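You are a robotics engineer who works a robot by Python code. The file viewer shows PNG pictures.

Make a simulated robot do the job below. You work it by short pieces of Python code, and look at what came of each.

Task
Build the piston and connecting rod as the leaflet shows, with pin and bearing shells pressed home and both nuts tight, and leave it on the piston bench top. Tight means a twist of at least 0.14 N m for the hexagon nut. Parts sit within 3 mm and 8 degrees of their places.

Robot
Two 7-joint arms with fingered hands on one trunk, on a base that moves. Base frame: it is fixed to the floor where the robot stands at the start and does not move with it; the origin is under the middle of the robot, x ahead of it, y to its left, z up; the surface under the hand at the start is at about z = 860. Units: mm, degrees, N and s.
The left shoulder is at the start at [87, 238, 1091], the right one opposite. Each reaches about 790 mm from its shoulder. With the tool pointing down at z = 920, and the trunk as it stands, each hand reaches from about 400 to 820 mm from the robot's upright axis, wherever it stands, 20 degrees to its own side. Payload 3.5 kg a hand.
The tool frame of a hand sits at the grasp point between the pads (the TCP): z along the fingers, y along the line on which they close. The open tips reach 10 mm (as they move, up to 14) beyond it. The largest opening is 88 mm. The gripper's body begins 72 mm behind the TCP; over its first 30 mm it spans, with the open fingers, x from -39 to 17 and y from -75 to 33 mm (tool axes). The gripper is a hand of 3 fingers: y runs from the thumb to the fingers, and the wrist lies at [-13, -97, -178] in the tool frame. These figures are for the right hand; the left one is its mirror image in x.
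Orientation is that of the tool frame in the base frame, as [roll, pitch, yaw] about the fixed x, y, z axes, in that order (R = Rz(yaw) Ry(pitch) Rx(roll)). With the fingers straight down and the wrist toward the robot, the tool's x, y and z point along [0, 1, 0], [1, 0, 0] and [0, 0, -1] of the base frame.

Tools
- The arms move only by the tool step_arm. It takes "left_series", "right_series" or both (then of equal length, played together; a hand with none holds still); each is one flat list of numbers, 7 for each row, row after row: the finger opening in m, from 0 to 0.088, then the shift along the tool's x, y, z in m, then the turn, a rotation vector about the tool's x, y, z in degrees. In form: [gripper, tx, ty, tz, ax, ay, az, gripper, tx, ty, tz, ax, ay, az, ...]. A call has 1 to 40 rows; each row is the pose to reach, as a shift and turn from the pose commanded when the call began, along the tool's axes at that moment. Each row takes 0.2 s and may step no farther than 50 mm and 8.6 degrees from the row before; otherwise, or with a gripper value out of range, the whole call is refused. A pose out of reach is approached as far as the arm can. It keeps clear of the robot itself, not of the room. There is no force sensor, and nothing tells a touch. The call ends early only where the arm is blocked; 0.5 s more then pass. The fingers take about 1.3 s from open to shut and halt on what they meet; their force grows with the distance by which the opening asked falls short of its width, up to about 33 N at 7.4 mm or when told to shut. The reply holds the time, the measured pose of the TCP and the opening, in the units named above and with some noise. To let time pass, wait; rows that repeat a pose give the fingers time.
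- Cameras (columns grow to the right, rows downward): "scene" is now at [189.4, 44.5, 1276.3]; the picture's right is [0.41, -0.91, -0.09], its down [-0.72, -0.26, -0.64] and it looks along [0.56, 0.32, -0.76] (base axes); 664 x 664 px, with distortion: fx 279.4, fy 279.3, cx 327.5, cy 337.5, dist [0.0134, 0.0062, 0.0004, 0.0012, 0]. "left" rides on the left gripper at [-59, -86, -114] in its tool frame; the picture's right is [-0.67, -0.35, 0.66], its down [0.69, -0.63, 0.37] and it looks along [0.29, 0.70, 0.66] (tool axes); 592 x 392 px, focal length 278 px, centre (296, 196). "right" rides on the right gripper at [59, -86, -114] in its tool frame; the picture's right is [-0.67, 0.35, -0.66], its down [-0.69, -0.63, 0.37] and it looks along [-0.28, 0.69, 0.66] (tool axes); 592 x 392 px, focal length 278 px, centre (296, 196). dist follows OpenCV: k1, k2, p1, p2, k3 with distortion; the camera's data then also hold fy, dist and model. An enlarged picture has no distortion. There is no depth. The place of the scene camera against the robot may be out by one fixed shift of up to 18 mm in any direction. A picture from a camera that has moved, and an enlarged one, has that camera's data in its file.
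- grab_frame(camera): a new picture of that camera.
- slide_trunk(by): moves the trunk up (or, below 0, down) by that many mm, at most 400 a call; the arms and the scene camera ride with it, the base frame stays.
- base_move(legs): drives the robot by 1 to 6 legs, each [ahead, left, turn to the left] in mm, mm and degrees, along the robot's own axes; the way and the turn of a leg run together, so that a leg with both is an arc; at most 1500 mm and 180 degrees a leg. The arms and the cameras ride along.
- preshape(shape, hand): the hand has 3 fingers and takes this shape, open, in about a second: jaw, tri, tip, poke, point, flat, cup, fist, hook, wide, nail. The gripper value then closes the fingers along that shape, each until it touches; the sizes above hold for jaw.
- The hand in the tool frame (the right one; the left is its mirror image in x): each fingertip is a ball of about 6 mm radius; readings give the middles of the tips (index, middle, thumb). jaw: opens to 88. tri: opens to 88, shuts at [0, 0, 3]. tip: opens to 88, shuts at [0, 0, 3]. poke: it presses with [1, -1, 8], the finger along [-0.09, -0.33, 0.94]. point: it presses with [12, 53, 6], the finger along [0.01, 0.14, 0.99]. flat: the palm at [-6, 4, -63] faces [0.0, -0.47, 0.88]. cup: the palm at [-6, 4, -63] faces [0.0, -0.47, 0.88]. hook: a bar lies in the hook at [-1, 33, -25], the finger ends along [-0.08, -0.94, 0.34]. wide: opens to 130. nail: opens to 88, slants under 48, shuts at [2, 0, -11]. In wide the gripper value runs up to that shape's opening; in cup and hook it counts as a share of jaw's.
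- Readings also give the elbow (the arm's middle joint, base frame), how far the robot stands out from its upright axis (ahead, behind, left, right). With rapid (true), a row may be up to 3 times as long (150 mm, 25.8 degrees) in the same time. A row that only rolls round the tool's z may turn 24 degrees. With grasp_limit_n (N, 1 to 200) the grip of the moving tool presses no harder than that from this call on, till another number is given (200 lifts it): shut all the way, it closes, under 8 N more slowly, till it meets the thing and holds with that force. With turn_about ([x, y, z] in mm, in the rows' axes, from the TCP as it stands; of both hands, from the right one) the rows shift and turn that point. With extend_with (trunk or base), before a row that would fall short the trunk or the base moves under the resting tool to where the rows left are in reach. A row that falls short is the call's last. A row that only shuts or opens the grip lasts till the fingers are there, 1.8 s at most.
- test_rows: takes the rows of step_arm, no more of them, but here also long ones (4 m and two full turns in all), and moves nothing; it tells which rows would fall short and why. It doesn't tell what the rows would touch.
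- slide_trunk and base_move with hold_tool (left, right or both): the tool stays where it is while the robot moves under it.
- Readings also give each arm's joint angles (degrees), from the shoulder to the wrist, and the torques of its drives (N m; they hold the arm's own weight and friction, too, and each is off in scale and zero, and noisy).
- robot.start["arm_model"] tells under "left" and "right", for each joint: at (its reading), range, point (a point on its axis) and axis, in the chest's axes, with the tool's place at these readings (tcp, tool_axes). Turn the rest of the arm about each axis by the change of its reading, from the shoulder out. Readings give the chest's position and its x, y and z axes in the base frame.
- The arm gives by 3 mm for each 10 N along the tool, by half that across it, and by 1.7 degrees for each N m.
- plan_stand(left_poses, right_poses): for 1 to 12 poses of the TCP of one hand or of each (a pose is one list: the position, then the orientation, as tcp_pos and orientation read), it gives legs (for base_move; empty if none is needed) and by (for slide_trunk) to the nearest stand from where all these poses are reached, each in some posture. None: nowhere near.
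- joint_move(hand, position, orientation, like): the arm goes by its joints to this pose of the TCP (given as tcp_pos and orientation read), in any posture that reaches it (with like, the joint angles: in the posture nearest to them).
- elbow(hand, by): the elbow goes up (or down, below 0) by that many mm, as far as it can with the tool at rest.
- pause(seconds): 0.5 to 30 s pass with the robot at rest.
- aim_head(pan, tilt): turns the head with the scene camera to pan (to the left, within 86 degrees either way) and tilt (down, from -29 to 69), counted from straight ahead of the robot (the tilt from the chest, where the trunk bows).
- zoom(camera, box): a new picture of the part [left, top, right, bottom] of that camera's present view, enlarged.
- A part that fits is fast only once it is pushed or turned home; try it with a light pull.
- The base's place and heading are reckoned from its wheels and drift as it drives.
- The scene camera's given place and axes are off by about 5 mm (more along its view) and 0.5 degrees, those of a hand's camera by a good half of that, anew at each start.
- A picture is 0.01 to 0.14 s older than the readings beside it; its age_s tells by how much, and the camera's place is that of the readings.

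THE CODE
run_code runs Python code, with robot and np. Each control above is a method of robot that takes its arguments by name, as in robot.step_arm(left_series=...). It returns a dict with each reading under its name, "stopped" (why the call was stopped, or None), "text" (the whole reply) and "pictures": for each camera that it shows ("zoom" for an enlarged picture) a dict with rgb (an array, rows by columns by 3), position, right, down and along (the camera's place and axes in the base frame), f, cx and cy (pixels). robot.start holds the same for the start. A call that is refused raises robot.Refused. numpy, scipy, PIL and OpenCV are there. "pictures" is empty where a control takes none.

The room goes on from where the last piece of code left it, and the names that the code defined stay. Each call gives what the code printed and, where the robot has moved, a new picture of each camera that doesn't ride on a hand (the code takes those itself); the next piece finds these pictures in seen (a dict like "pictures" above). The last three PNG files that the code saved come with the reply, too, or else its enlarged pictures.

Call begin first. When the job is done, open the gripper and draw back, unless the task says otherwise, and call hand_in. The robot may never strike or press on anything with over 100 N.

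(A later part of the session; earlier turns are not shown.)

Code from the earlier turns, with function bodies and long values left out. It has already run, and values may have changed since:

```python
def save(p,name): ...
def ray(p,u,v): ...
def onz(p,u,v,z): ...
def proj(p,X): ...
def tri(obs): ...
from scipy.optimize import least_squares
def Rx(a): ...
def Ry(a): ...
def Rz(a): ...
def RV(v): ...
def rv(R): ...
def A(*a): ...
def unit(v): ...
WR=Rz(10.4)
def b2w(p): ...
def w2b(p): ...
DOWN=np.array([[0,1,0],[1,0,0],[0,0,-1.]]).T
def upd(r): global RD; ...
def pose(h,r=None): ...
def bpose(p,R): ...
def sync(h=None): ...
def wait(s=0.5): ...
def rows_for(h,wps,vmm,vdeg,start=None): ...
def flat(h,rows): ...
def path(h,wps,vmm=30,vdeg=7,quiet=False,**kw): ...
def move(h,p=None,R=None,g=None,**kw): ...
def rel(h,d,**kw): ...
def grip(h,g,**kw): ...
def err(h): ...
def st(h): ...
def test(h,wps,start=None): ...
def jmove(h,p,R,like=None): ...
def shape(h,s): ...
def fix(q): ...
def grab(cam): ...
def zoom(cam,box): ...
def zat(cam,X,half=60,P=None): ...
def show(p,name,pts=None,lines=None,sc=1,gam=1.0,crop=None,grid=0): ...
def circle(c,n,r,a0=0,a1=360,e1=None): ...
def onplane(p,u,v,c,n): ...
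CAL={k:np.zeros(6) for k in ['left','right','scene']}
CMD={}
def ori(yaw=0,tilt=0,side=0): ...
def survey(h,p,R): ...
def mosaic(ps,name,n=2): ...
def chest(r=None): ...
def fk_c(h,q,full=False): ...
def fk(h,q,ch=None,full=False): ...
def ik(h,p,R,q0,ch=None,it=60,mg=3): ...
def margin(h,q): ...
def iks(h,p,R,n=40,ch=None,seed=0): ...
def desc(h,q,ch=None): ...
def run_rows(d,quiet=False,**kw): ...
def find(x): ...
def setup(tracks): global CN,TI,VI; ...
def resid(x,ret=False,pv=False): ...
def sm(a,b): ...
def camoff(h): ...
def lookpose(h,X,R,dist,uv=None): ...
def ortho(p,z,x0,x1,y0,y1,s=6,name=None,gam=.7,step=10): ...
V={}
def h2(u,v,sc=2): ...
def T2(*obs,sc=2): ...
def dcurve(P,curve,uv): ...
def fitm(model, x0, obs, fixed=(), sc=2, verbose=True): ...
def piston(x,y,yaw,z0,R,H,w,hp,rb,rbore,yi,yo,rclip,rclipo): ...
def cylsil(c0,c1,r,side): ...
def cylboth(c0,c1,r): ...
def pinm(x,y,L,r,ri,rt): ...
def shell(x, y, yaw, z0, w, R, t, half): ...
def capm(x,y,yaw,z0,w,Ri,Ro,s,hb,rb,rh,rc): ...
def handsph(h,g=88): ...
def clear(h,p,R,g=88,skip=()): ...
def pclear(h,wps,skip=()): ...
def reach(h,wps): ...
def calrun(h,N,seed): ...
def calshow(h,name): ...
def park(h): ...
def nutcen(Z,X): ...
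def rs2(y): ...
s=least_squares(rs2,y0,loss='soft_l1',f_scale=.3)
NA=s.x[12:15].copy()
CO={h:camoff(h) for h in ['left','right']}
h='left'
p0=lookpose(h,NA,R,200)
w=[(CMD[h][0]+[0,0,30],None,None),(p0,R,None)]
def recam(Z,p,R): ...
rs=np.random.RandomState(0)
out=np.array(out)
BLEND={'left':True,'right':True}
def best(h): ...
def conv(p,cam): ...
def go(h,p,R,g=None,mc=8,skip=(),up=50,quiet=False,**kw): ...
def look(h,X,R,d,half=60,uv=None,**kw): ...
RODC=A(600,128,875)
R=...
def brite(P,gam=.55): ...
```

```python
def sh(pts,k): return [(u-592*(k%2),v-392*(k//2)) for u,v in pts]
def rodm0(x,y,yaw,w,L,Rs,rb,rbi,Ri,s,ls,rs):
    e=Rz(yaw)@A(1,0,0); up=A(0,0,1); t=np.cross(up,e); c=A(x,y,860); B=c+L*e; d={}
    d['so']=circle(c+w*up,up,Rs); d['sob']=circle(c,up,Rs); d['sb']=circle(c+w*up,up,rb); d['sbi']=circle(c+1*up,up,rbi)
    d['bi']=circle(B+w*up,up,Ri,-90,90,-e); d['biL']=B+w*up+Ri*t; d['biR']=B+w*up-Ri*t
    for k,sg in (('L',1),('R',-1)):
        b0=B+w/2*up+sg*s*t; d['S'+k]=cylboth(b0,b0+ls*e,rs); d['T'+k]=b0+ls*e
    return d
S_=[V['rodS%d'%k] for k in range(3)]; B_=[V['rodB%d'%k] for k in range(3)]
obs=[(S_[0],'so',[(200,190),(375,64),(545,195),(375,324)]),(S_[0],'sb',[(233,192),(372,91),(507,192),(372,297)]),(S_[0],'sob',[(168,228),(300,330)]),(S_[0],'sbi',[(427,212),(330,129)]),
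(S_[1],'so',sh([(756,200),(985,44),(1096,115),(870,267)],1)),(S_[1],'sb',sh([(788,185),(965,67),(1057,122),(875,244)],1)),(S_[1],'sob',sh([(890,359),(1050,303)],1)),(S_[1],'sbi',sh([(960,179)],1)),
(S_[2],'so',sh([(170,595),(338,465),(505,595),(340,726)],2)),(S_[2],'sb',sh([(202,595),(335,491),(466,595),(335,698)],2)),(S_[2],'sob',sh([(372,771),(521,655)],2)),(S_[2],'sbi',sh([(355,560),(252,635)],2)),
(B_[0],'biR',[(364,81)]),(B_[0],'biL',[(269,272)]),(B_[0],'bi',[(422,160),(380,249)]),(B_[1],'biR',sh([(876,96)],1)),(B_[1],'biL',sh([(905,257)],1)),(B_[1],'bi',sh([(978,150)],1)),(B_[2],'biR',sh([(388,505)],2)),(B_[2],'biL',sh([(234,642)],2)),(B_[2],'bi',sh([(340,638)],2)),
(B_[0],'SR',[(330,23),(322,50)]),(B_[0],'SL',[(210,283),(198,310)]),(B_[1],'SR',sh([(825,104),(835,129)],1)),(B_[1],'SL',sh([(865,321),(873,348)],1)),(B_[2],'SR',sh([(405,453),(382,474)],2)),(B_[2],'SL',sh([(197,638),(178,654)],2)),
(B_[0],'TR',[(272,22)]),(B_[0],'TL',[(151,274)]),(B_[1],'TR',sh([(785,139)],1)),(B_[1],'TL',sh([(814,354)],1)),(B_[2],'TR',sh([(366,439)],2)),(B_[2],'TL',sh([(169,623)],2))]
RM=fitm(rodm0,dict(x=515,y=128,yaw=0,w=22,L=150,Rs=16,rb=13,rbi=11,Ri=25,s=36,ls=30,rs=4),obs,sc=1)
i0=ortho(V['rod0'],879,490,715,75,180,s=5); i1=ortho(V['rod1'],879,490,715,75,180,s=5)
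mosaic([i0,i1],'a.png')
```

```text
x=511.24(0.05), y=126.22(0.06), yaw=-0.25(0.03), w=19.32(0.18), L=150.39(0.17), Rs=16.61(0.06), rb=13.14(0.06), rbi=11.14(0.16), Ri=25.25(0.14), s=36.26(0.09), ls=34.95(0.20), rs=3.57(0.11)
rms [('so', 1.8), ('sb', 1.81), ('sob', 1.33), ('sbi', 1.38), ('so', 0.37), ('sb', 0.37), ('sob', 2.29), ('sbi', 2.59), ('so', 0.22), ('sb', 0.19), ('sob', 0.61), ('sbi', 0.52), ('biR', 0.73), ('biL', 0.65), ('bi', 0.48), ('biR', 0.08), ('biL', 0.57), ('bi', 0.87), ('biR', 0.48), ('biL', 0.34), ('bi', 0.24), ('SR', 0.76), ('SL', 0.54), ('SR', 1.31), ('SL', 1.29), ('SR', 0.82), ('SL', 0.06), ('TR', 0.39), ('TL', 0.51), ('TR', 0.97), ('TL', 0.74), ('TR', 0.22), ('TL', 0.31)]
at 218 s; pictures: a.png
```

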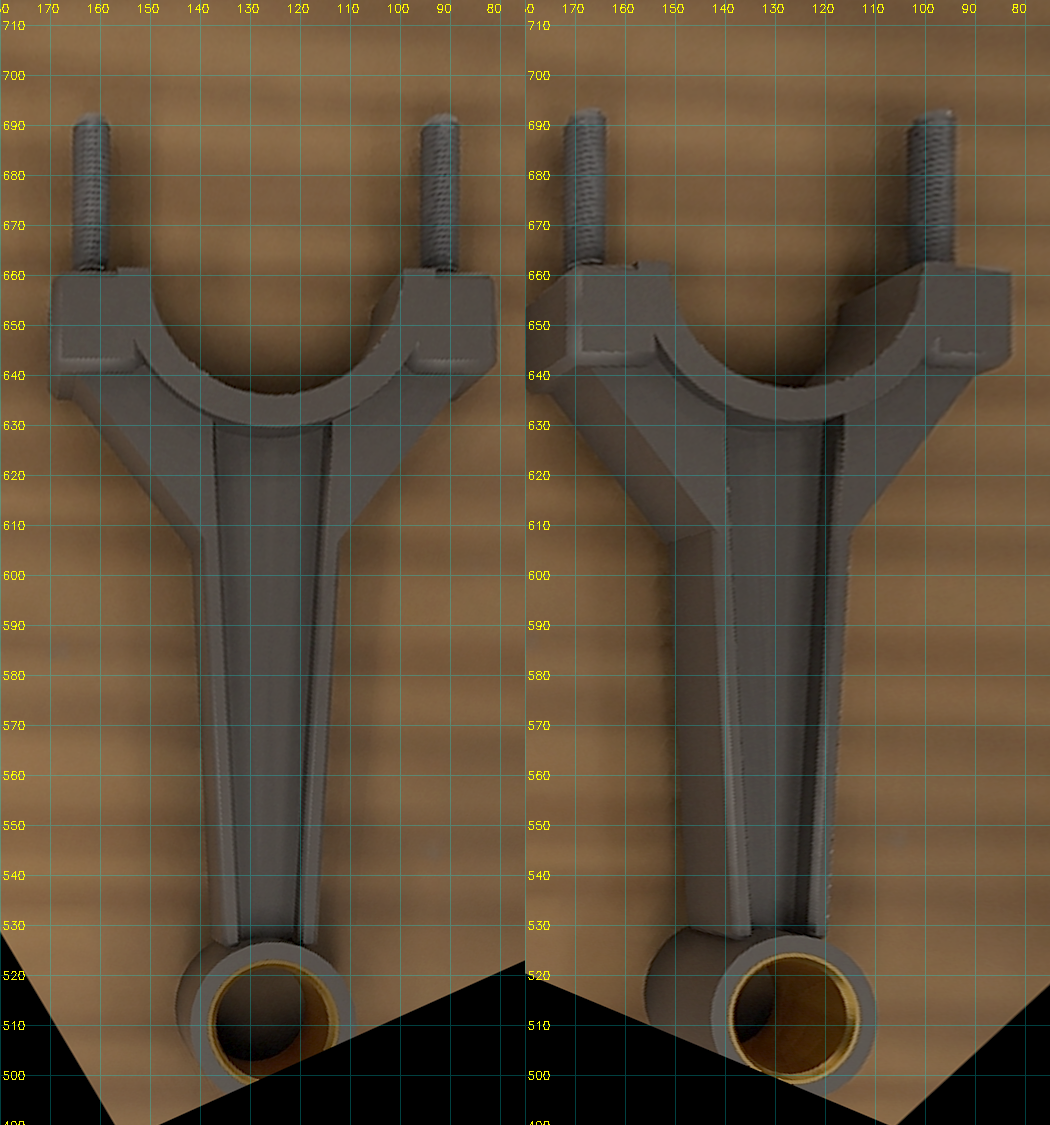

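```python
go('left',A(470,60,1080),ori(-60,0))
go('right',A(520,-130,1040),ori(0,0))
ims=[]
def tips(h): return np.array(RD[h+'_fingertips'])
P=grab('left'); print(proj(P,pose('right')[0]))
for sname,gs in [('jaw',[88,60,40,22,10,0]),('tri',[40,13,0]),('tip',[40,13,0]),('nail',[48,23,13,0]),('wide',[130,100,88,70])]:
    shape('right',sname)
    for g in gs:
        grip('right',g,quiet=True); print(sname,g,RD['right_opening'],tips('right').tolist())
        if (sname,g) in [('jaw',88),('jaw',22),('tri',13),('tip',13),('nail',13),('wide',88)]:
            ims.append(brite(zat('left',pose('right')[0]+[0,0,35],75),.7))
shape('right','jaw')
mosaic(ims,'a.png')
```

```text
left p [ 471.32   61.93 1080.3 ] z [-0.01  0.   -1.  ] y [ 0.5  -0.87 -0.01] open 87.8 err [1.32 1.93 0.3 ] [ 0.16  0.32 -0.1 ] q [61.6, 44.2, -42.2, 106.8, 98.8, -87.9, 31.2]
right p [ 520.18 -130.55 1038.6 ] z [ 0. -0. -1.] y [ 1. -0.  0.] open 87.7 err [ 0.18 -0.55 -1.4 ] [-0.2 -0.1 -0.2] q [61.3, 46.5, -50.9, 108.7, 74.9, -105.2, 98.1]
[[299.51  87.19]]
jaw 88 87.7 [[5.5, 48.7, 2.0], [-8.7, 49.6, 3.6], [0.2, -50.3, 1.6]]
jaw 60 61.7 [[4.9, 35.9, 4.4], [-9.3, 35.0, 4.0], [0.9, -36.4, 3.0]]
jaw 40 39.8 [[5.1, 25.9, 2.7], [-9.2, 25.7, 3.1], [-0.1, -26.3, 2.0]]
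jaw 22 21.1 [[5.6, 15.4, 2.5], [-9.0, 15.7, 2.5], [0.4, -14.9, 1.2]]
jaw 10 8.7 [[5.2, 11.4, 3.3], [-9.3, 10.8, 3.3], [0.2, -9.9, 1.8]]
jaw 0 0.0 [[7.3, 1.1, 1.5], [-7.5, 2.8, 1.9], [-1.4, 0.2, 0.8]]
tri 40 37.4 [[7.1, 23.4, 2.2], [-8.2, 23.1, 2.5], [-0.3, -22.5, 2.6]]
tri 13 11.4 [[6.4, 8.1, 2.0], [-7.5, 8.2, 1.8], [1.7, -2.4, -1.1]]
tri 0 0.1 [[7.6, 2.5, 2.8], [-7.2, 1.9, 3.4], [-0.1, -4.1, 3.4]]
tip 40 39.9 [[0.1, 25.2, 3.3], [-7.5, -3.1, -39.0], [0.1, -27.1, 2.4]]
tip 13 11.7 [[0.6, 9.8, 3.5], [-7.5, -2.4, -39.4], [-0.4, -11.7, 1.8]]
tip 0 0.0 [[1.0, 2.5, 3.9], [-7.2, -2.9, -39.4], [-0.7, -4.4, 2.2]]
nail 48 48.0 [[0.0, 29.9, -11.3], [-7.2, -2.9, -39.4], [1.0, -31.0, -10.6]]
nail 23 22.2 [[2.6, 16.8, -10.8], [-7.2, -2.9, -39.4], [1.2, -16.7, -11.1]]
nail 13 11.6 [[2.3, 11.0, -10.7], [-7.2, -2.9, -39.4], [1.7, -13.0, -12.2]]
nail 0 0.0 [[3.2, 2.9, -9.1], [-7.2, -2.9, -39.4], [1.8, -6.4, -11.4]]
wide 130 129.8 [[5.2, 70.1, -13.5], [-9.1, 70.8, -10.6], [-0.9, -70.9, -13.5]]
wide 100 98.3 [[4.4, 52.0, 0.2], [-9.2, 54.2, 1.3], [0.2, -53.4, -0.3]]
wide 88 78.5 [[4.8, 47.8, 3.5], [-9.1, 48.4, 3.3], [-0.5, -47.4, 2.5]]
wide 70 72.4 [[5.4, 40.1, 3.6], [-9.0, 41.3, 2.6], [0.1, -39.5, 2.9]]
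at 254 s; pictures: scene, a.png
```

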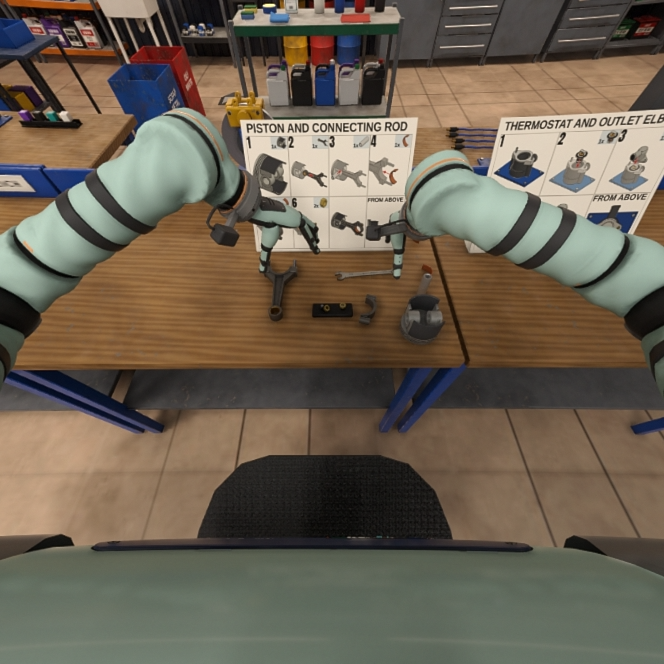

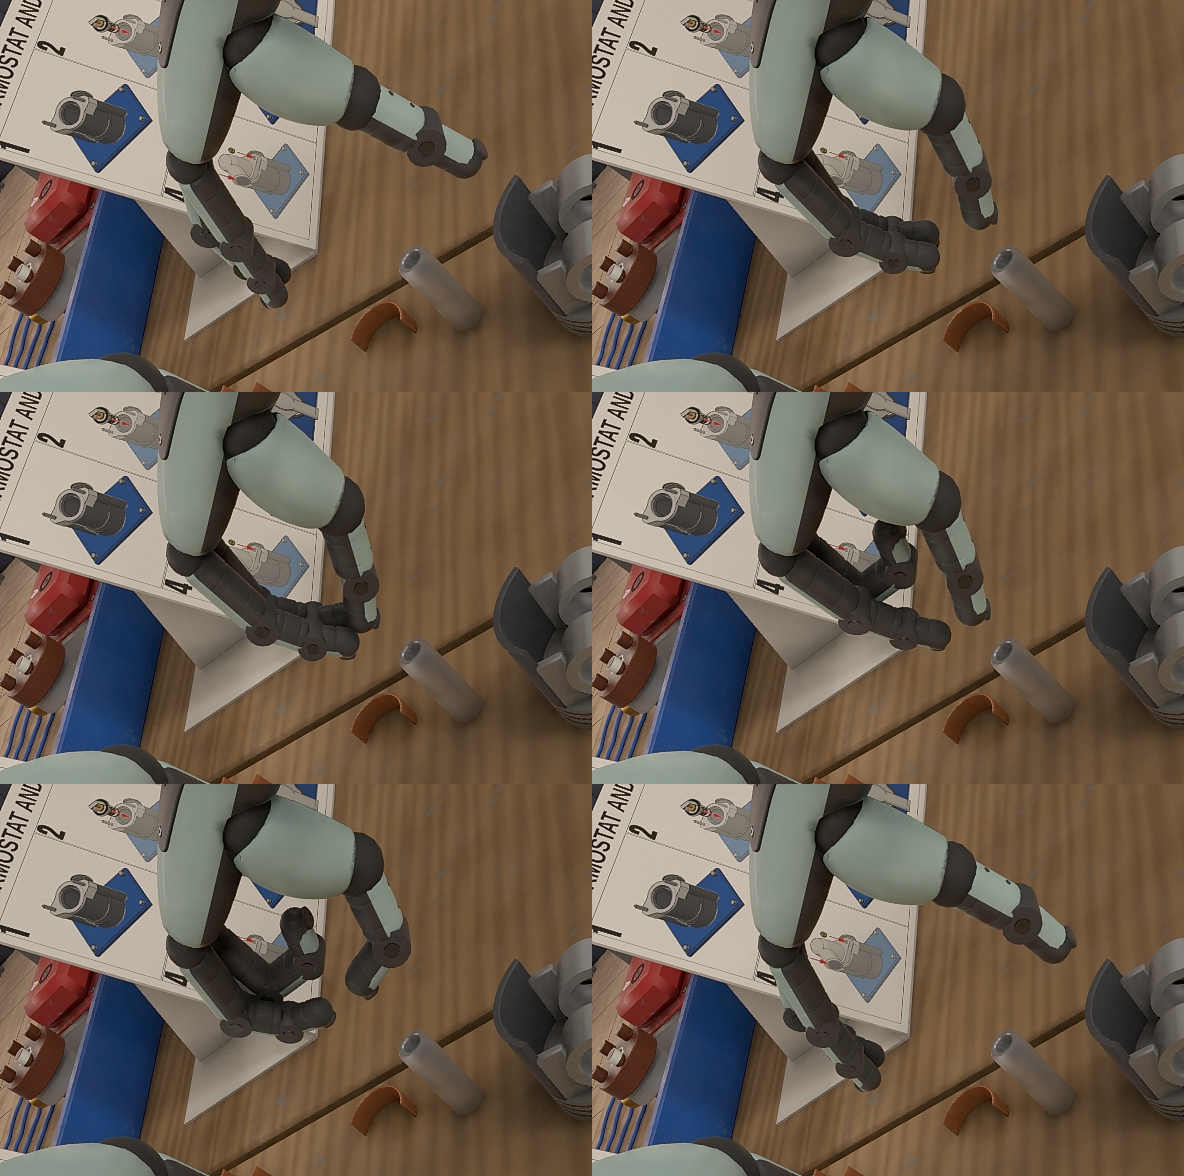

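```python
park('right')
def chest_at(z,bx=0,by=0):
    t=(z-1095)/(1250-1095); a=12+(2.8-12)*t
    return A(35.5+(-13-35.5)*t+bx,3.9+by,z),Ry(a)
def frame(z,y):
    z=unit(z); y=unit(np.array(y,float)-z*(np.array(y,float)@z)); return np.array([np.cross(y,z),y,z]).T
def bestik(h,p,R,ch,q0=[60,50,-55,100,90,-95,70]):
    q,ok=ik(h,np.array(p,float),R,q0,ch,mg=10,it=100); return ('OK  ' if ok else 'FAIL')+desc(h,q,ch)
for cz in (1250,1180):
  ch=chest_at(cz); print('chest',cz)
  print('L rod pick',bestik('left',(599,126,874),ori(-90),ch))
  print('L rod place',bestik('left',(570,150,874),ori(25),ch))
  print('R rod pick',bestik('right',(570,150,874),ori(25),ch))
  ch=chest_at(cz,0,-150)
  print('R rod pick',bestik('right',(570,150,874),ori(25),ch))
  for ang in (0,20):
    d=Rz(ang)@A(0,-1,0); f=Rz(ang)@A(1,0,0); pc=A(470,-218,900)
    print('R hold',ang,bestik('right',pc+[0,0,88],frame(-d,f),ch))
    for phi in (20,30):
      Rl=frame(d*np.cos(np.radians(phi))+A(0,0,-np.sin(np.radians(phi))),f)
      print('L pin',ang,phi,bestik('left',pc-d*95,Rl,ch))
  print('L pin pick',bestik('left',(573,-241,918),Rz(-40)@Rx(25)@DOWN,ch), (Rz(-40)@Rx(25)@DOWN)[:,0])
  for yw in (-120,-90,-45,0,45): print('L nut',yw,bestik('left',(470,-218,1080),ori(yw),ch))
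```

```text
(103.8, 'piston')
right p [ 452.02 -340.7  1061.2 ] z [-0.17 -0.03 -0.99] y [ 0.97  0.17 -0.17] open 85.0 err [ 2.02 -0.7   1.2 ] [ 0.03 -0.2  -0.  ] q [40.0, 82.9, -30.9, 113.7, 100.0, -84.1, 54.7]
chest 1250
L rod pick FAILq [70, 15, -60, 12, 135, -81, -73] mg 10 elbow [326, 232, 1155] wrist [596, 222, 1056]
L rod place OK  q [55, 30, -62, 76, 50, -91, 112] mg 53 elbow [286, 329, 1103] wrist [477, 121, 1052]
R rod pick FAILq [79, -13, -90, 18, 80, -41, 47] mg 10 elbow [280, -78, 1156] wrist [485, 95, 1052]
R rod pick FAILq [84, -13, -106, 31, 70, -34, 77] mg 10 elbow [284, -224, 1172] wrist [442, -18, 1048]
R hold 0 OK  q [13, 26, -22, 95, 120, -32, 16] mg 44 elbow [108, -508, 983] wrist [373, -396, 975]
L pin 0 20 OK  q [26, 35, -50, 90, 83, -8, 39] mg 54 elbow [169, 237, 1023] wrist [373, 48, 949]
L pin 0 30 OK  q [23, 31, -41, 95, 55, -26, 64] mg 49 elbow [155, 223, 1007] wrist [373, 37, 978]
R hold 20 OK  q [24, 27, -23, 78, 141, -61, 15] mg 23 elbow [168, -505, 1006] wrist [440, -418, 975]
L pin 20 20 OK  q [3, 17, -33, 103, 6, -24, 98] mg 40 elbow [52, 163, 956] wrist [288, -1, 949]
L pin 20 30 OK  q [9, 22, -39, 108, 5, -41, 110] mg 36 elbow [82, 185, 966] wrist [292, -11, 978]
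L pin pick OK  q [72, 2, -71, 53, 45, -68, 49] mg 25 elbow [310, 12, 1142] wrist [458, -227, 1084] [0.58 0.69 0.42]
L nut -120 OK  q [79, 15, -47, 60, 132, -107, -30] mg 32 elbow [339, 67, 1201] wrist [529, -140, 1258]
L nut -90 OK  q [73, 22, -48, 80, 110, -89, 0] mg 45 elbow [334, 112, 1180] wrist [483, -121, 1258]
L nut -45 OK  q [73, 25, -55, 97, 81, -90, 61] mg 47 elbow [333, 127, 1185] wrist [410, -141, 1258]
L nut 0 OK  q [84, 19, -67, 95, 85, -117, 125] mg 42 elbow [344, 79, 1230] wrist [373, -205, 1258]
L nut 45 OK  q [122, 7, -109, 74, 128, -99, 160] mg 12 elbow [300, -35, 1381] wrist [393, -278, 1258]
chest 1180
L rod pick OK  q [67, 28, -40, 46, 118, -91, -46] mg 44 elbow [337, 305, 1072] wrist [612, 223, 1052]
L rod place OK  q [63, 39, -60, 92, 63, -106, 121] mg 51 elbow [315, 358, 1065] wrist [477, 121, 1052]
R rod pick OK  q [77, 1, -62, 52, 56, -70, 64] mg 24 elbow [332, -143, 1076] wrist [487, 98, 1052]
R rod pick FAILq [98, -13, -104, 30, 84, -42, 74] mg 10 elbow [307, -206, 1139] wrist [467, 14, 1045]
R hold 0 OK  q [17, 36, -23, 111, 98, -24, 45] mg 33 elbow [134, -549, 934] wrist [373, -396, 975]
L pin 0 20 OK  q [22, 33, -34, 107, 60, -29, 68] mg 37 elbow [156, 236, 932] wrist [373, 48, 949]
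L pin 0 30 OK  q [25, 35, -35, 111, 50, -41, 82] mg 33 elbow [173, 240, 942] wrist [373, 37, 978]
R hold 20 OK  q [26, 35, -21, 96, 134, -52, 28] mg 30 elbow [181, -540, 949] wrist [440, -418, 975]
L pin 20 20 OK  q [8, 22, -34, 120, 8, -41, 109] mg 24 elbow [78, 187, 891] wrist [288, -1, 949]
L pin 20 30 OK  q [16, 28, -40, 123, 11, -59, 120] mg 21 elbow [124, 211, 908] wrist [292, -11, 978]
L pin pick OK  q [80, 10, -68, 70, 54, -84, 56] mg 33 elbow [350, 39, 1096] wrist [458, -227, 1084] [0.58 0.69 0.42]
L nut -120 OK  q [87, 19, -45, 68, 138, -111, -18] mg 26 elbow [368, 77, 1161] wrist [529, -140, 1258]
L nut -90 OK  q [83, 25, -44, 86, 117, -96, 10] mg 47 elbow [364, 115, 1144] wrist [482, -121, 1258]
L nut -45 OK  q [85, 28, -50, 101, 92, -99, 69] mg 43 elbow [365, 124, 1156] wrist [410, -141, 1258]
L nut 0 OK  q [98, 24, -65, 99, 100, -123, 132] mg 40 elbow [369, 79, 1218] wrist [373, -205, 1258]
L nut 45 OK  q [136, 13, -108, 79, 138, -102, 159] mg 13 elbow [298, -27, 1363] wrist [393, -278, 1258]
at 257 s; pictures: scene
```

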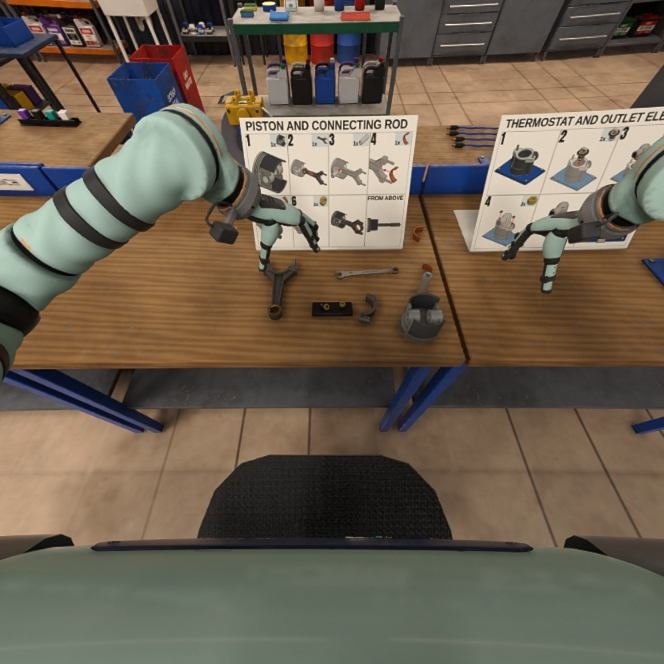

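```python
def resync(h,n=5):
    # estimate the true commanded pose from several noisy readings in free air
    es=[];ws=[]; p0,R0=CMD[h]
    for i in range(n):
        move(h,p0+A(0,0,1.5*((i+1)%2) if i<n-1 else 0)+A(1.5*(i%2) if i<n-1 else 0,0,0),quiet=True); e,w=err(h); es.append(e); ws.append(w)
    e=np.mean(es,0); w=np.mean(ws,0); CMD[h]=(p0+e,RV(w)@R0); print('resync',h,e,w,np.std(es,0))
def trunk(by):
    r=upd(robot.slide_trunk(by=by)); wait(.5); sync(); print(chest()[0],r['stopped'])
go('left',A(520,160,1080),ori(-80,0))
trunk(-70)
resync('left'); resync('right')
go('left',A(599,125.8,930),ori(-90.25),g=56); wait(.8)
Z=zat('left',A(599,126,890),90); m=rodm0(**RM)
show(Z,'a.png',lines=[m['so'],m['bi'],np.array([[599,100,879],[599,150,879]])],sc=2,gam=.6); print(tips('left'))
```

```text
left p [ 519.92  162.21 1079.9 ] z [-0.   -0.01 -1.  ] y [ 0.17 -0.99  0.01] open 87.8 err [-0.08  2.21 -0.1 ] [-0.35  0.24 -0.2 ] q [59.5, 47.7, -33.8, 85.5, 123.3, -97.9, -9.5]
[   7.77    1.32 1174.7 ] None
resync left [ 0.18 -0.06  0.66] [0. 0. 0.] [0.25 0.94 0.72]
resync right [ 1.61 -0.37 -0.56] [0. 0. 0.] [0.4  0.75 0.46]
left p [600.29 123.16 930.5 ] z [-0.01  0.   -1.  ] y [-0.01 -1.   -0.  ] open 55.8 err [ 1.29 -2.64  0.5 ] [ 0.1   0.3  -0.15] q [70.8, 33.4, -42.5, 53.3, 124.0, -95.8, -36.8]
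[[ -5.   33.6   3.8]
 [  8.8  33.4   2.6]
 [ -0.1 -34.2   2.6]]
at 268 s; pictures: scene, a.png
```

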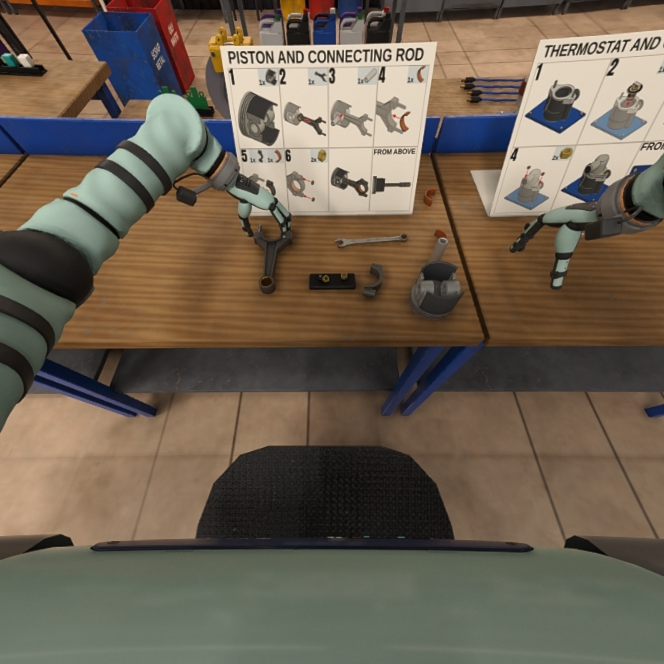

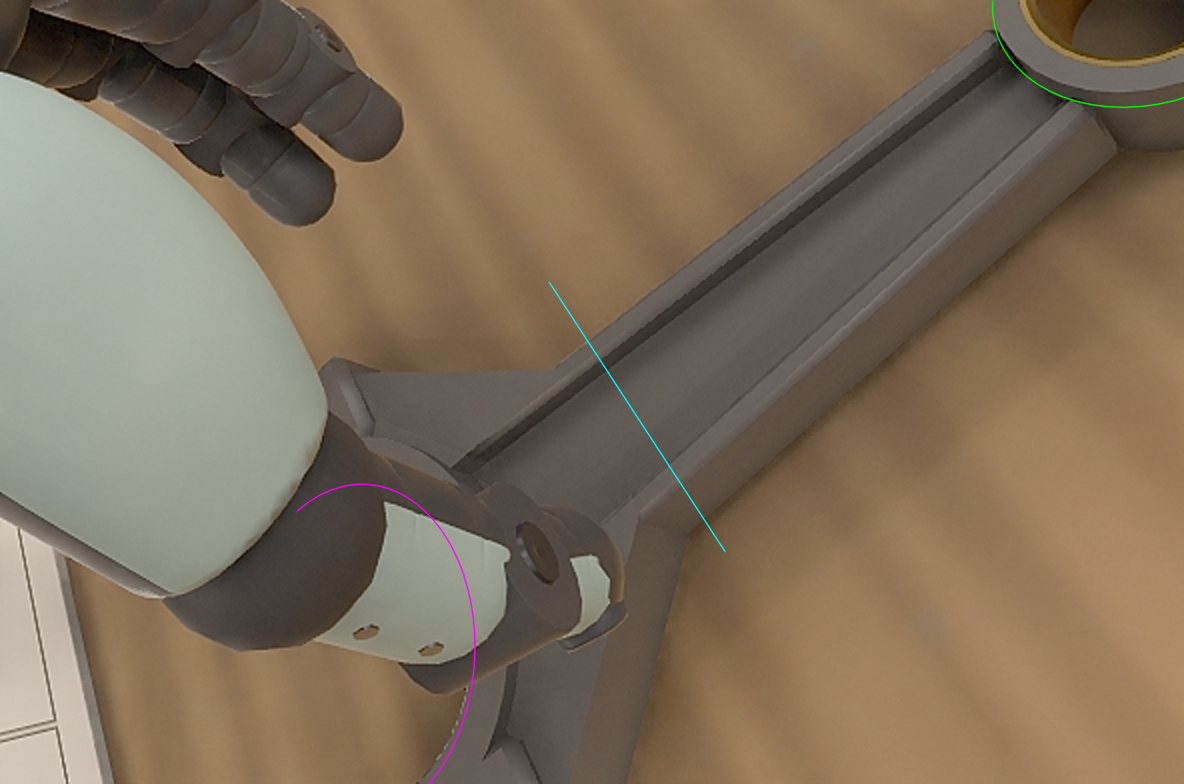

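```python
def best(h):
    p,R=pose(h); e=p-CMD[h][0]
    return (CMD[h][0]+.35*e if BLEND[h] and np.linalg.norm(e)<4 else p),R
def fitm(model,x0,obs,fixed=(),sc=2,verbose=True,pv=0.5,prior=None):
    keys=[k for k in x0 if k not in fixed]
    vk=[]
    for P,_,_ in obs:
        k=(P['cam'],)+tuple(np.round(P['C0'],0)) if 'C0' in P else id(P)
        hit=[i for i,c in enumerate(vk) if c[0]==P['cam'] and np.linalg.norm(c[1]-P['position'])<1.0]
        if not hit: vk.append((P['cam'],P['position']))
    vi=[[i for i,c in enumerate(vk) if c[0]==P['cam'] and np.linalg.norm(c[1]-P['position'])<1.0][0] for P,_,_ in obs]
    nk=len(keys); nv=len(vk) if pv and len(vk)>1 else 0
    def f(y):
        d=dict(x0); d.update(zip(keys,y)); m=model(**d); o=[]
        for (P,n,pts),i in zip(obs,vi):
            if nv: P=dict(P); P['position']=P['position']+y[nk+3*i:nk+3*i+3]
            uv=np.array([h2(u,v,sc) for u,v in pts]); cu=m[n](P) if callable(m[n]) else np.atleast_2d(m[n])
            s_=np.linalg.norm(cu.mean(0)-P['position'])/P['f']
            o.append(((proj(P,cu)[0]-uv).ravel() if len(cu)==1 else dcurve(P,cu,uv))*s_)
        return o
    def F(y):
        o=f(y)
        if nv: o.append(y[nk:]/pv*.15)
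        if prior: o.append(np.array([(y[keys.index(k)]-x0[k])/s_*.15 for k,s_ in prior.items()]))
        return np.concatenate(o)
    s=least_squares(F,[x0[k] for k in keys]+[0]*(3*nv),loss='soft_l1',f_scale=.4,diff_step=None)
    d=dict(x0); d.update(zip(keys,map(float,s.x)))
    sd=np.sqrt(np.diag(np.linalg.pinv(s.jac.T@s.jac)))*.15
    if verbose:
        print(', '.join('%s=%.2f(%.2f)'%(k,d[k],e) for k,e in zip(keys,sd)))
        print('rms',[(n,round(float(np.sqrt((r_**2).mean())),2)) for (P,n,_),r_ in zip(obs,f(s.x))], 'views',s.x[nk:].reshape(-1,3).round(1).tolist())
    return d
RM=fitm(rodm0,RM,obs,sc=1,pv=.8)
go('left',A(595,125.8,874.5),None,skip=('rod',),mc=-5,vmm=15); 
grip('left',0); wait(.5); print(tips('left'),RD['left_opening']); st('left')
show(zat('left',A(599,126,875),90),'a.png',sc=2,gam=.6)
```

```text
x=511.02(0.49), y=126.84(0.53), yaw=-0.23(0.02), w=21.78(0.16), L=149.28(0.30), Rs=16.39(0.04), rb=13.01(0.04), rbi=11.30(0.07), Ri=24.96(0.08), s=35.99(0.08), ls=35.35(0.13), rs=3.62(0.05)
rms [('so', 0.08), ('sb', 0.09), ('sob', 0.23), ('sbi', 0.12), ('so', 0.1), ('sb', 0.06), ('sob', 0.06), ('sbi', 0.14), ('so', 0.11), ('sb', 0.07), ('sob', 0.18), ('sbi', 0.05), ('biR', 0.05), ('biL', 0.06), ('bi', 0.2), ('biR', 0.53), ('biL', 0.26), ('bi', 0.58), ('biR', 0.46), ('biL', 0.17), ('bi', 0.08), ('SR', 0.45), ('SL', 0.2), ('SR', 0.3), ('SL', 0.15), ('SR', 0.26), ('SL', 0.23), ('TR', 0.08), ('TL', 0.29), ('TR', 0.12), ('TL', 0.17), ('TR', 0.64), ('TL', 0.55)] views [[0.5, 0.7, -0.7], [-0.8, -1.2, 0.6], [0.3, 0.3, 0.5]]
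left p [596.45 123.25 874.8 ] z [-0.  0. -1.] y [-0.01 -1.   -0.  ] open 57.3 err [ 1.45 -2.55  0.3 ] [ 0.1   0.2  -0.05] q [66.4, 30.4, -42.2, 50.1, 119.4, -91.1, -43.3]
left p [595.61 123.1  873.9 ] z [-0.  0. -1.] y [-0.01 -1.   -0.  ] open 21.3 err [ 0.61 -2.7  -0.6 ] [ 0.2   0.2  -0.05] q [66.4, 30.3, -42.2, 50.1, 119.4, -91.1, -43.3]
[[ -5.2  14.5   4.3]
 [  8.1  15.    3.4]
 [ -0.3 -19.4   3.2]] 14.8
left p [595.88 123.46 874.7 ] z [-0.  0. -1.] y [-0.01 -1.   -0.  ] open 14.8 err [ 0.88 -2.34  0.2 ] [ 0.1   0.2  -0.05] q [66.4, 30.4, -42.2, 50.1, 119.5, -91.1, -43.3]
at 272 s; pictures: scene, a.png
```

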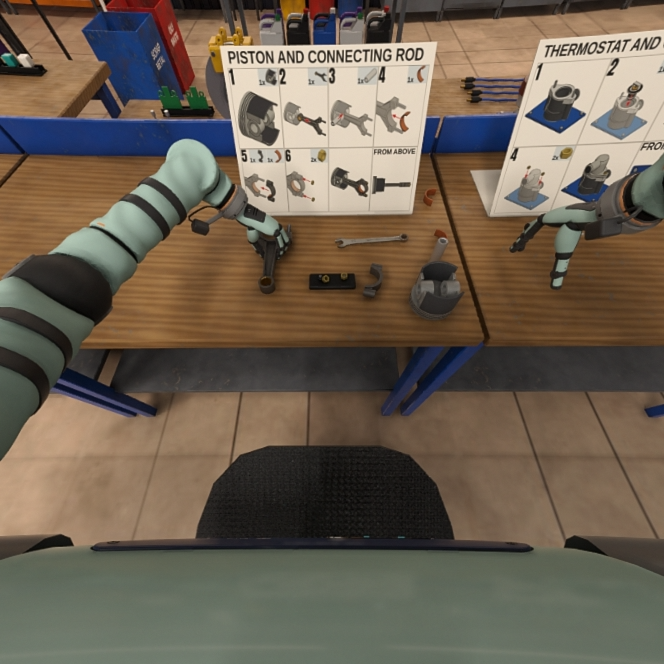

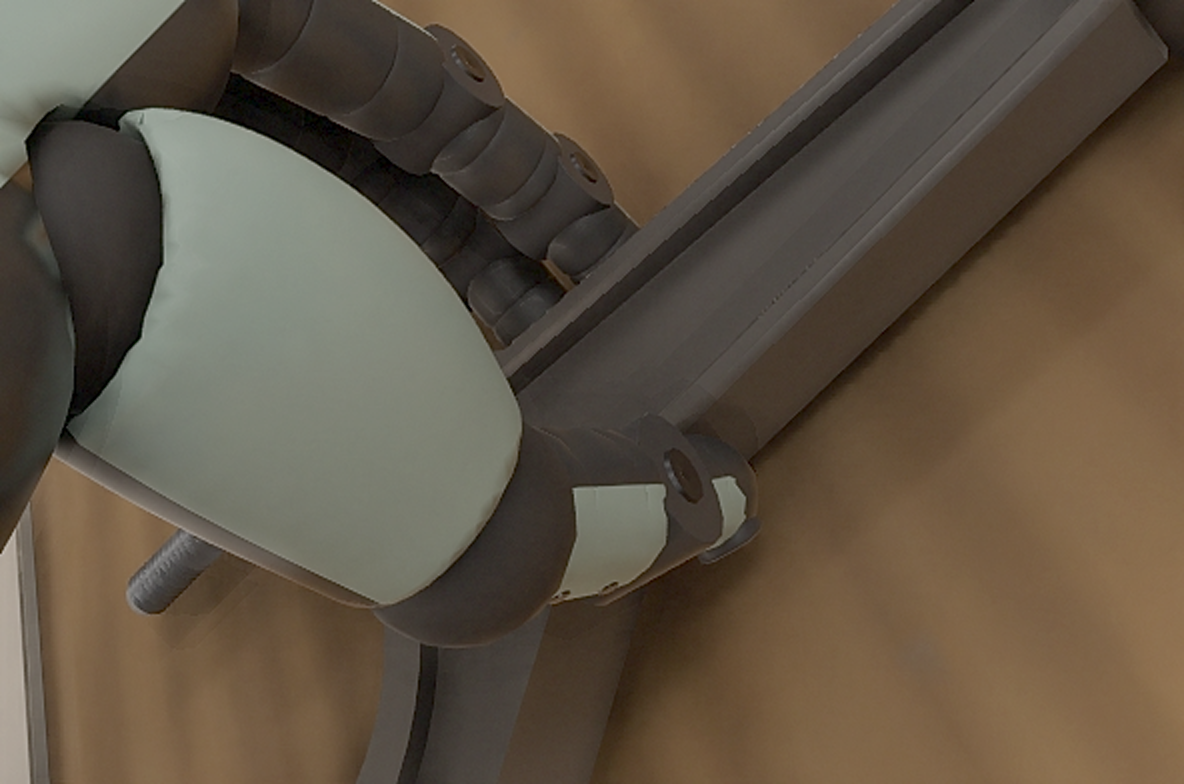

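```python
KF={h:dict(b=np.zeros(3),P=4.,last=None) for h in ['left','right']}
def kfupd(h):
    k=KF[h]; p,R=pose(h); e=p-CMD[h][0]
    if k['last'] is not None:
        lp,lR,le=k['last']; d=np.linalg.norm(lp-CMD[h][0]); a_=np.linalg.norm(rv(lR.T@CMD[h][1]))
        if d<1e-6 and a_<1e-6 and np.linalg.norm(e-le)<.35: return
        k['P']+=.2**2+min((.008*d)**2+(.02*a_)**2,1.0)
    if np.linalg.norm(e-k['b'])>2.8: k['P']+=2
    g=k['P']/(k['P']+.3); k['b']=k['b']+g*(e-k['b']); k['P']*=1-g; k['last']=(CMD[h][0].copy(),CMD[h][1].copy(),e)
def best(h):
    kfupd(h); return CMD[h][0]+KF[h]['b'],pose(h)[1]
def sync(h=None):
    for k in ([h] if h else ['left','right']): CMD[k]=pose(k); KF[k].update(b=np.zeros(3),P=1.,last=None)
def absorb(h):
    p,R=best(h); CMD[h]=(p,R); k=KF[h]; k['last']=(p.copy(),R.copy(),pose(h)[0]-p); k['b']=np.zeros(3)
def st(h):
    p,R=best(h); e,w=err(h)
    print(h,'p',p,'z',R[:,2],'y',R[:,1],'open',RD[h+'_opening'],'err',e,'filt',KF[h]['b'],w,'q',[round(a) for a in RD[h+'_joint angles']])
_rr=run_rows
def run_rows(d,quiet=False,**kw):
    r=_rr(d,True,**kw)
    for h in d:
        kfupd(h)
        if not quiet: st(h)
    return r
Pa=grab('left'); tq0=RD['left_joint torques']
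rel('left',[0,0,12],vmm=5); wait(.5); rel('left',[0,0,25],vmm=8); wait(1); Pb=grab('left'); print(tips('left'),tq0,RD['left_joint torques'])
mosaic([brite(Pa,.7),brite(Pb,.7)],'a.png'); show(zat('right',A(599,126,900),50),'b.png',gam=.7)
```

```text
left p [595.72 123.99 886.64] z [-0.   -0.01 -1.  ] y [-0.01 -1.    0.01] open 14.6 err [ 0.63 -1.48  0.1 ] filt [ 0.72 -1.81  0.14] [-0.3   0.1  -0.05] q [67, 32, -42, 52, 120, -92, -41]
left p [594.91 124.36 912.11] z [ 0. -0. -1.] y [-0.01 -1.    0.  ] open 0.0 err [-1.11 -0.96  1.2 ] filt [-0.09 -1.44  0.61] [-0.2  -0.2  -0.15] q [68, 33, -42, 55, 122, -94, -38]
[[-5.5 -0.6 -0.1]
 [ 9.4 -0.1  1.3]
 [ 1.   5.9 -0.9]] [13.68, 5.33, 3.85, 3.56, 0.3, 0.37, 0.22] [13.89, 5.34, 4.58, 3.22, 0.35, 0.3, 0.19]
at 276 s; pictures: scene, a.png, b.png
```

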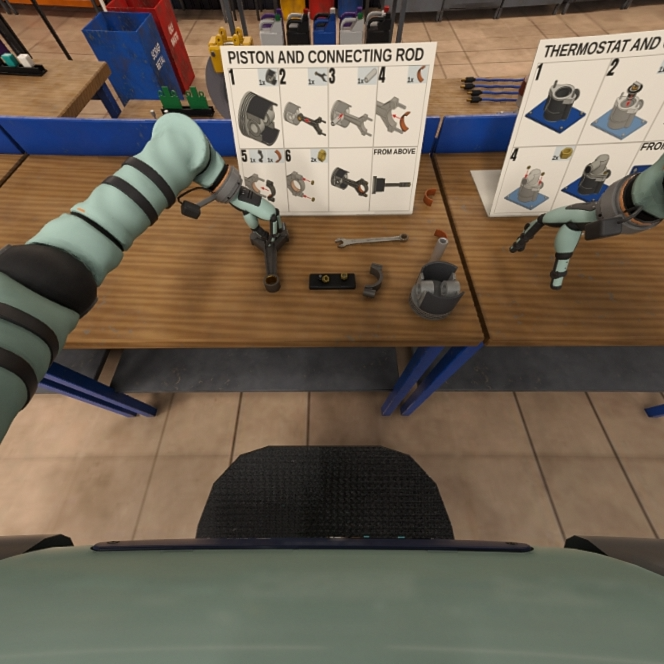

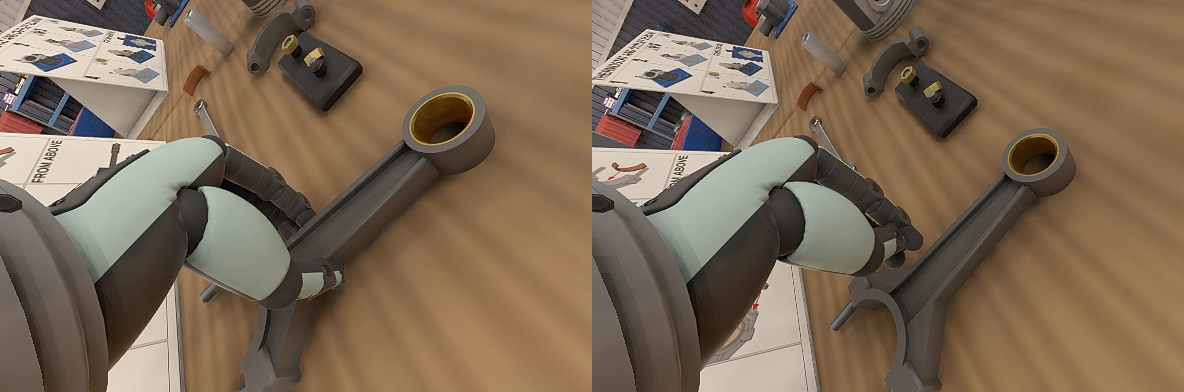

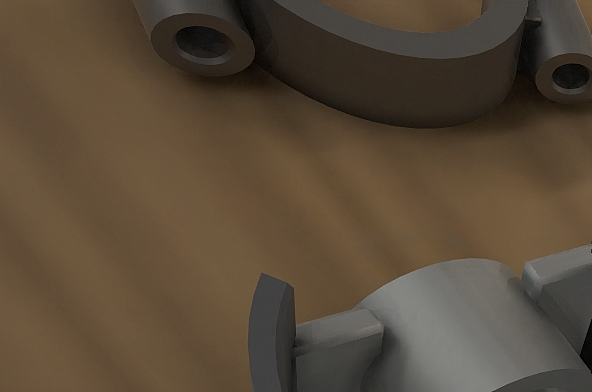

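```python
grip('left',56,quiet=True)
go('left',A(560,200,950),ori(-70,0)); wait(.6)
Z1=zat('left',A(590,120,875),100); show(Z1,'a.png',sc=2,gam=.55,grid=50)
ortho(Z1,882,485,715,60,190,s=4,name='b.png')
```

```text
left p [560.06 198.4  949.86] z [ 0. -0. -1.] y [ 0.34 -0.94  0.  ] open 54.2 err [ 0.11 -1.65 -0.4 ] filt [ 0.06 -1.6  -0.14] [-0.12 -0.26 -0.3 ] q [58, 53, -38, 83, 116, -83, -15]
at 279 s; pictures: scene, a.png, b.png
```

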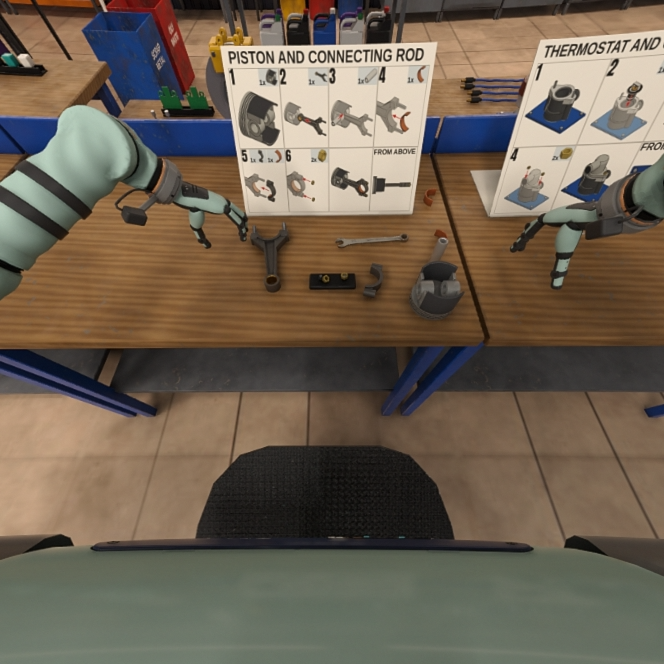

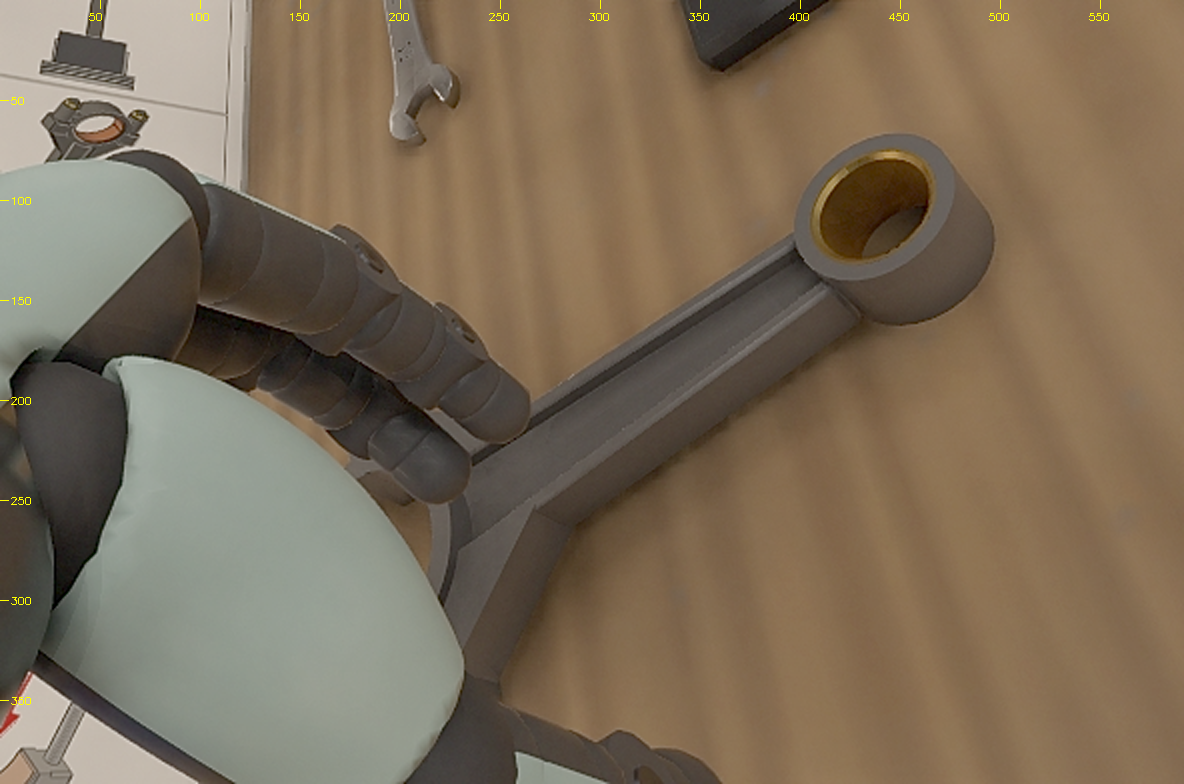

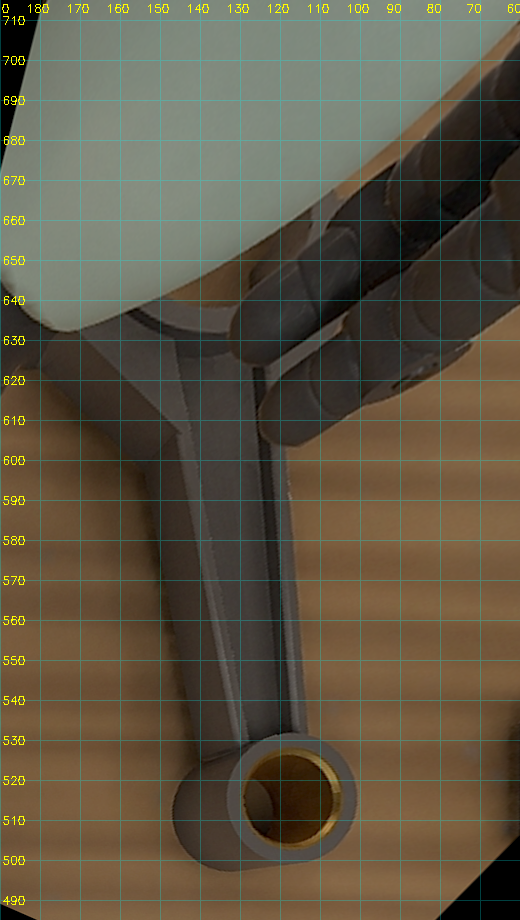

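```python
absorb('left')
X=A(595,128,875); R=ori(50,-15); p=lookpose('right',X,R,300); print(p,clear('right',p,R))
go('right',p,R); wait(.5); Z2=zat('right',X,95)
sm_=A(515.7,117,0); e=Rz(7.5)@A(1,0,0)
RM2=dict(RM,x=515.7,y=117,yaw=7.5,w=22,L=150); m=rodm0(**RM2)
show(Z2,'a.png',lines=[m['so'],m['bi']],pts=[m['TL'],m['TR']],sc=2,gam=.55,grid=50)
```

```text
[593.25 -19.84 972.04] (66.5, 'holder')
right p [593.   -20.53 971.84] z [ 0.16  0.2  -0.97] y [0.62 0.74 0.26] open 85.0 err [-0.42 -0.72  0.06] filt [-0.25 -0.69 -0.2 ] [ 0.05  0.22 -0.2 ] q [64, 37, -46, 88, 79, -60, 20]
at 283 s; pictures: scene, a.png
```

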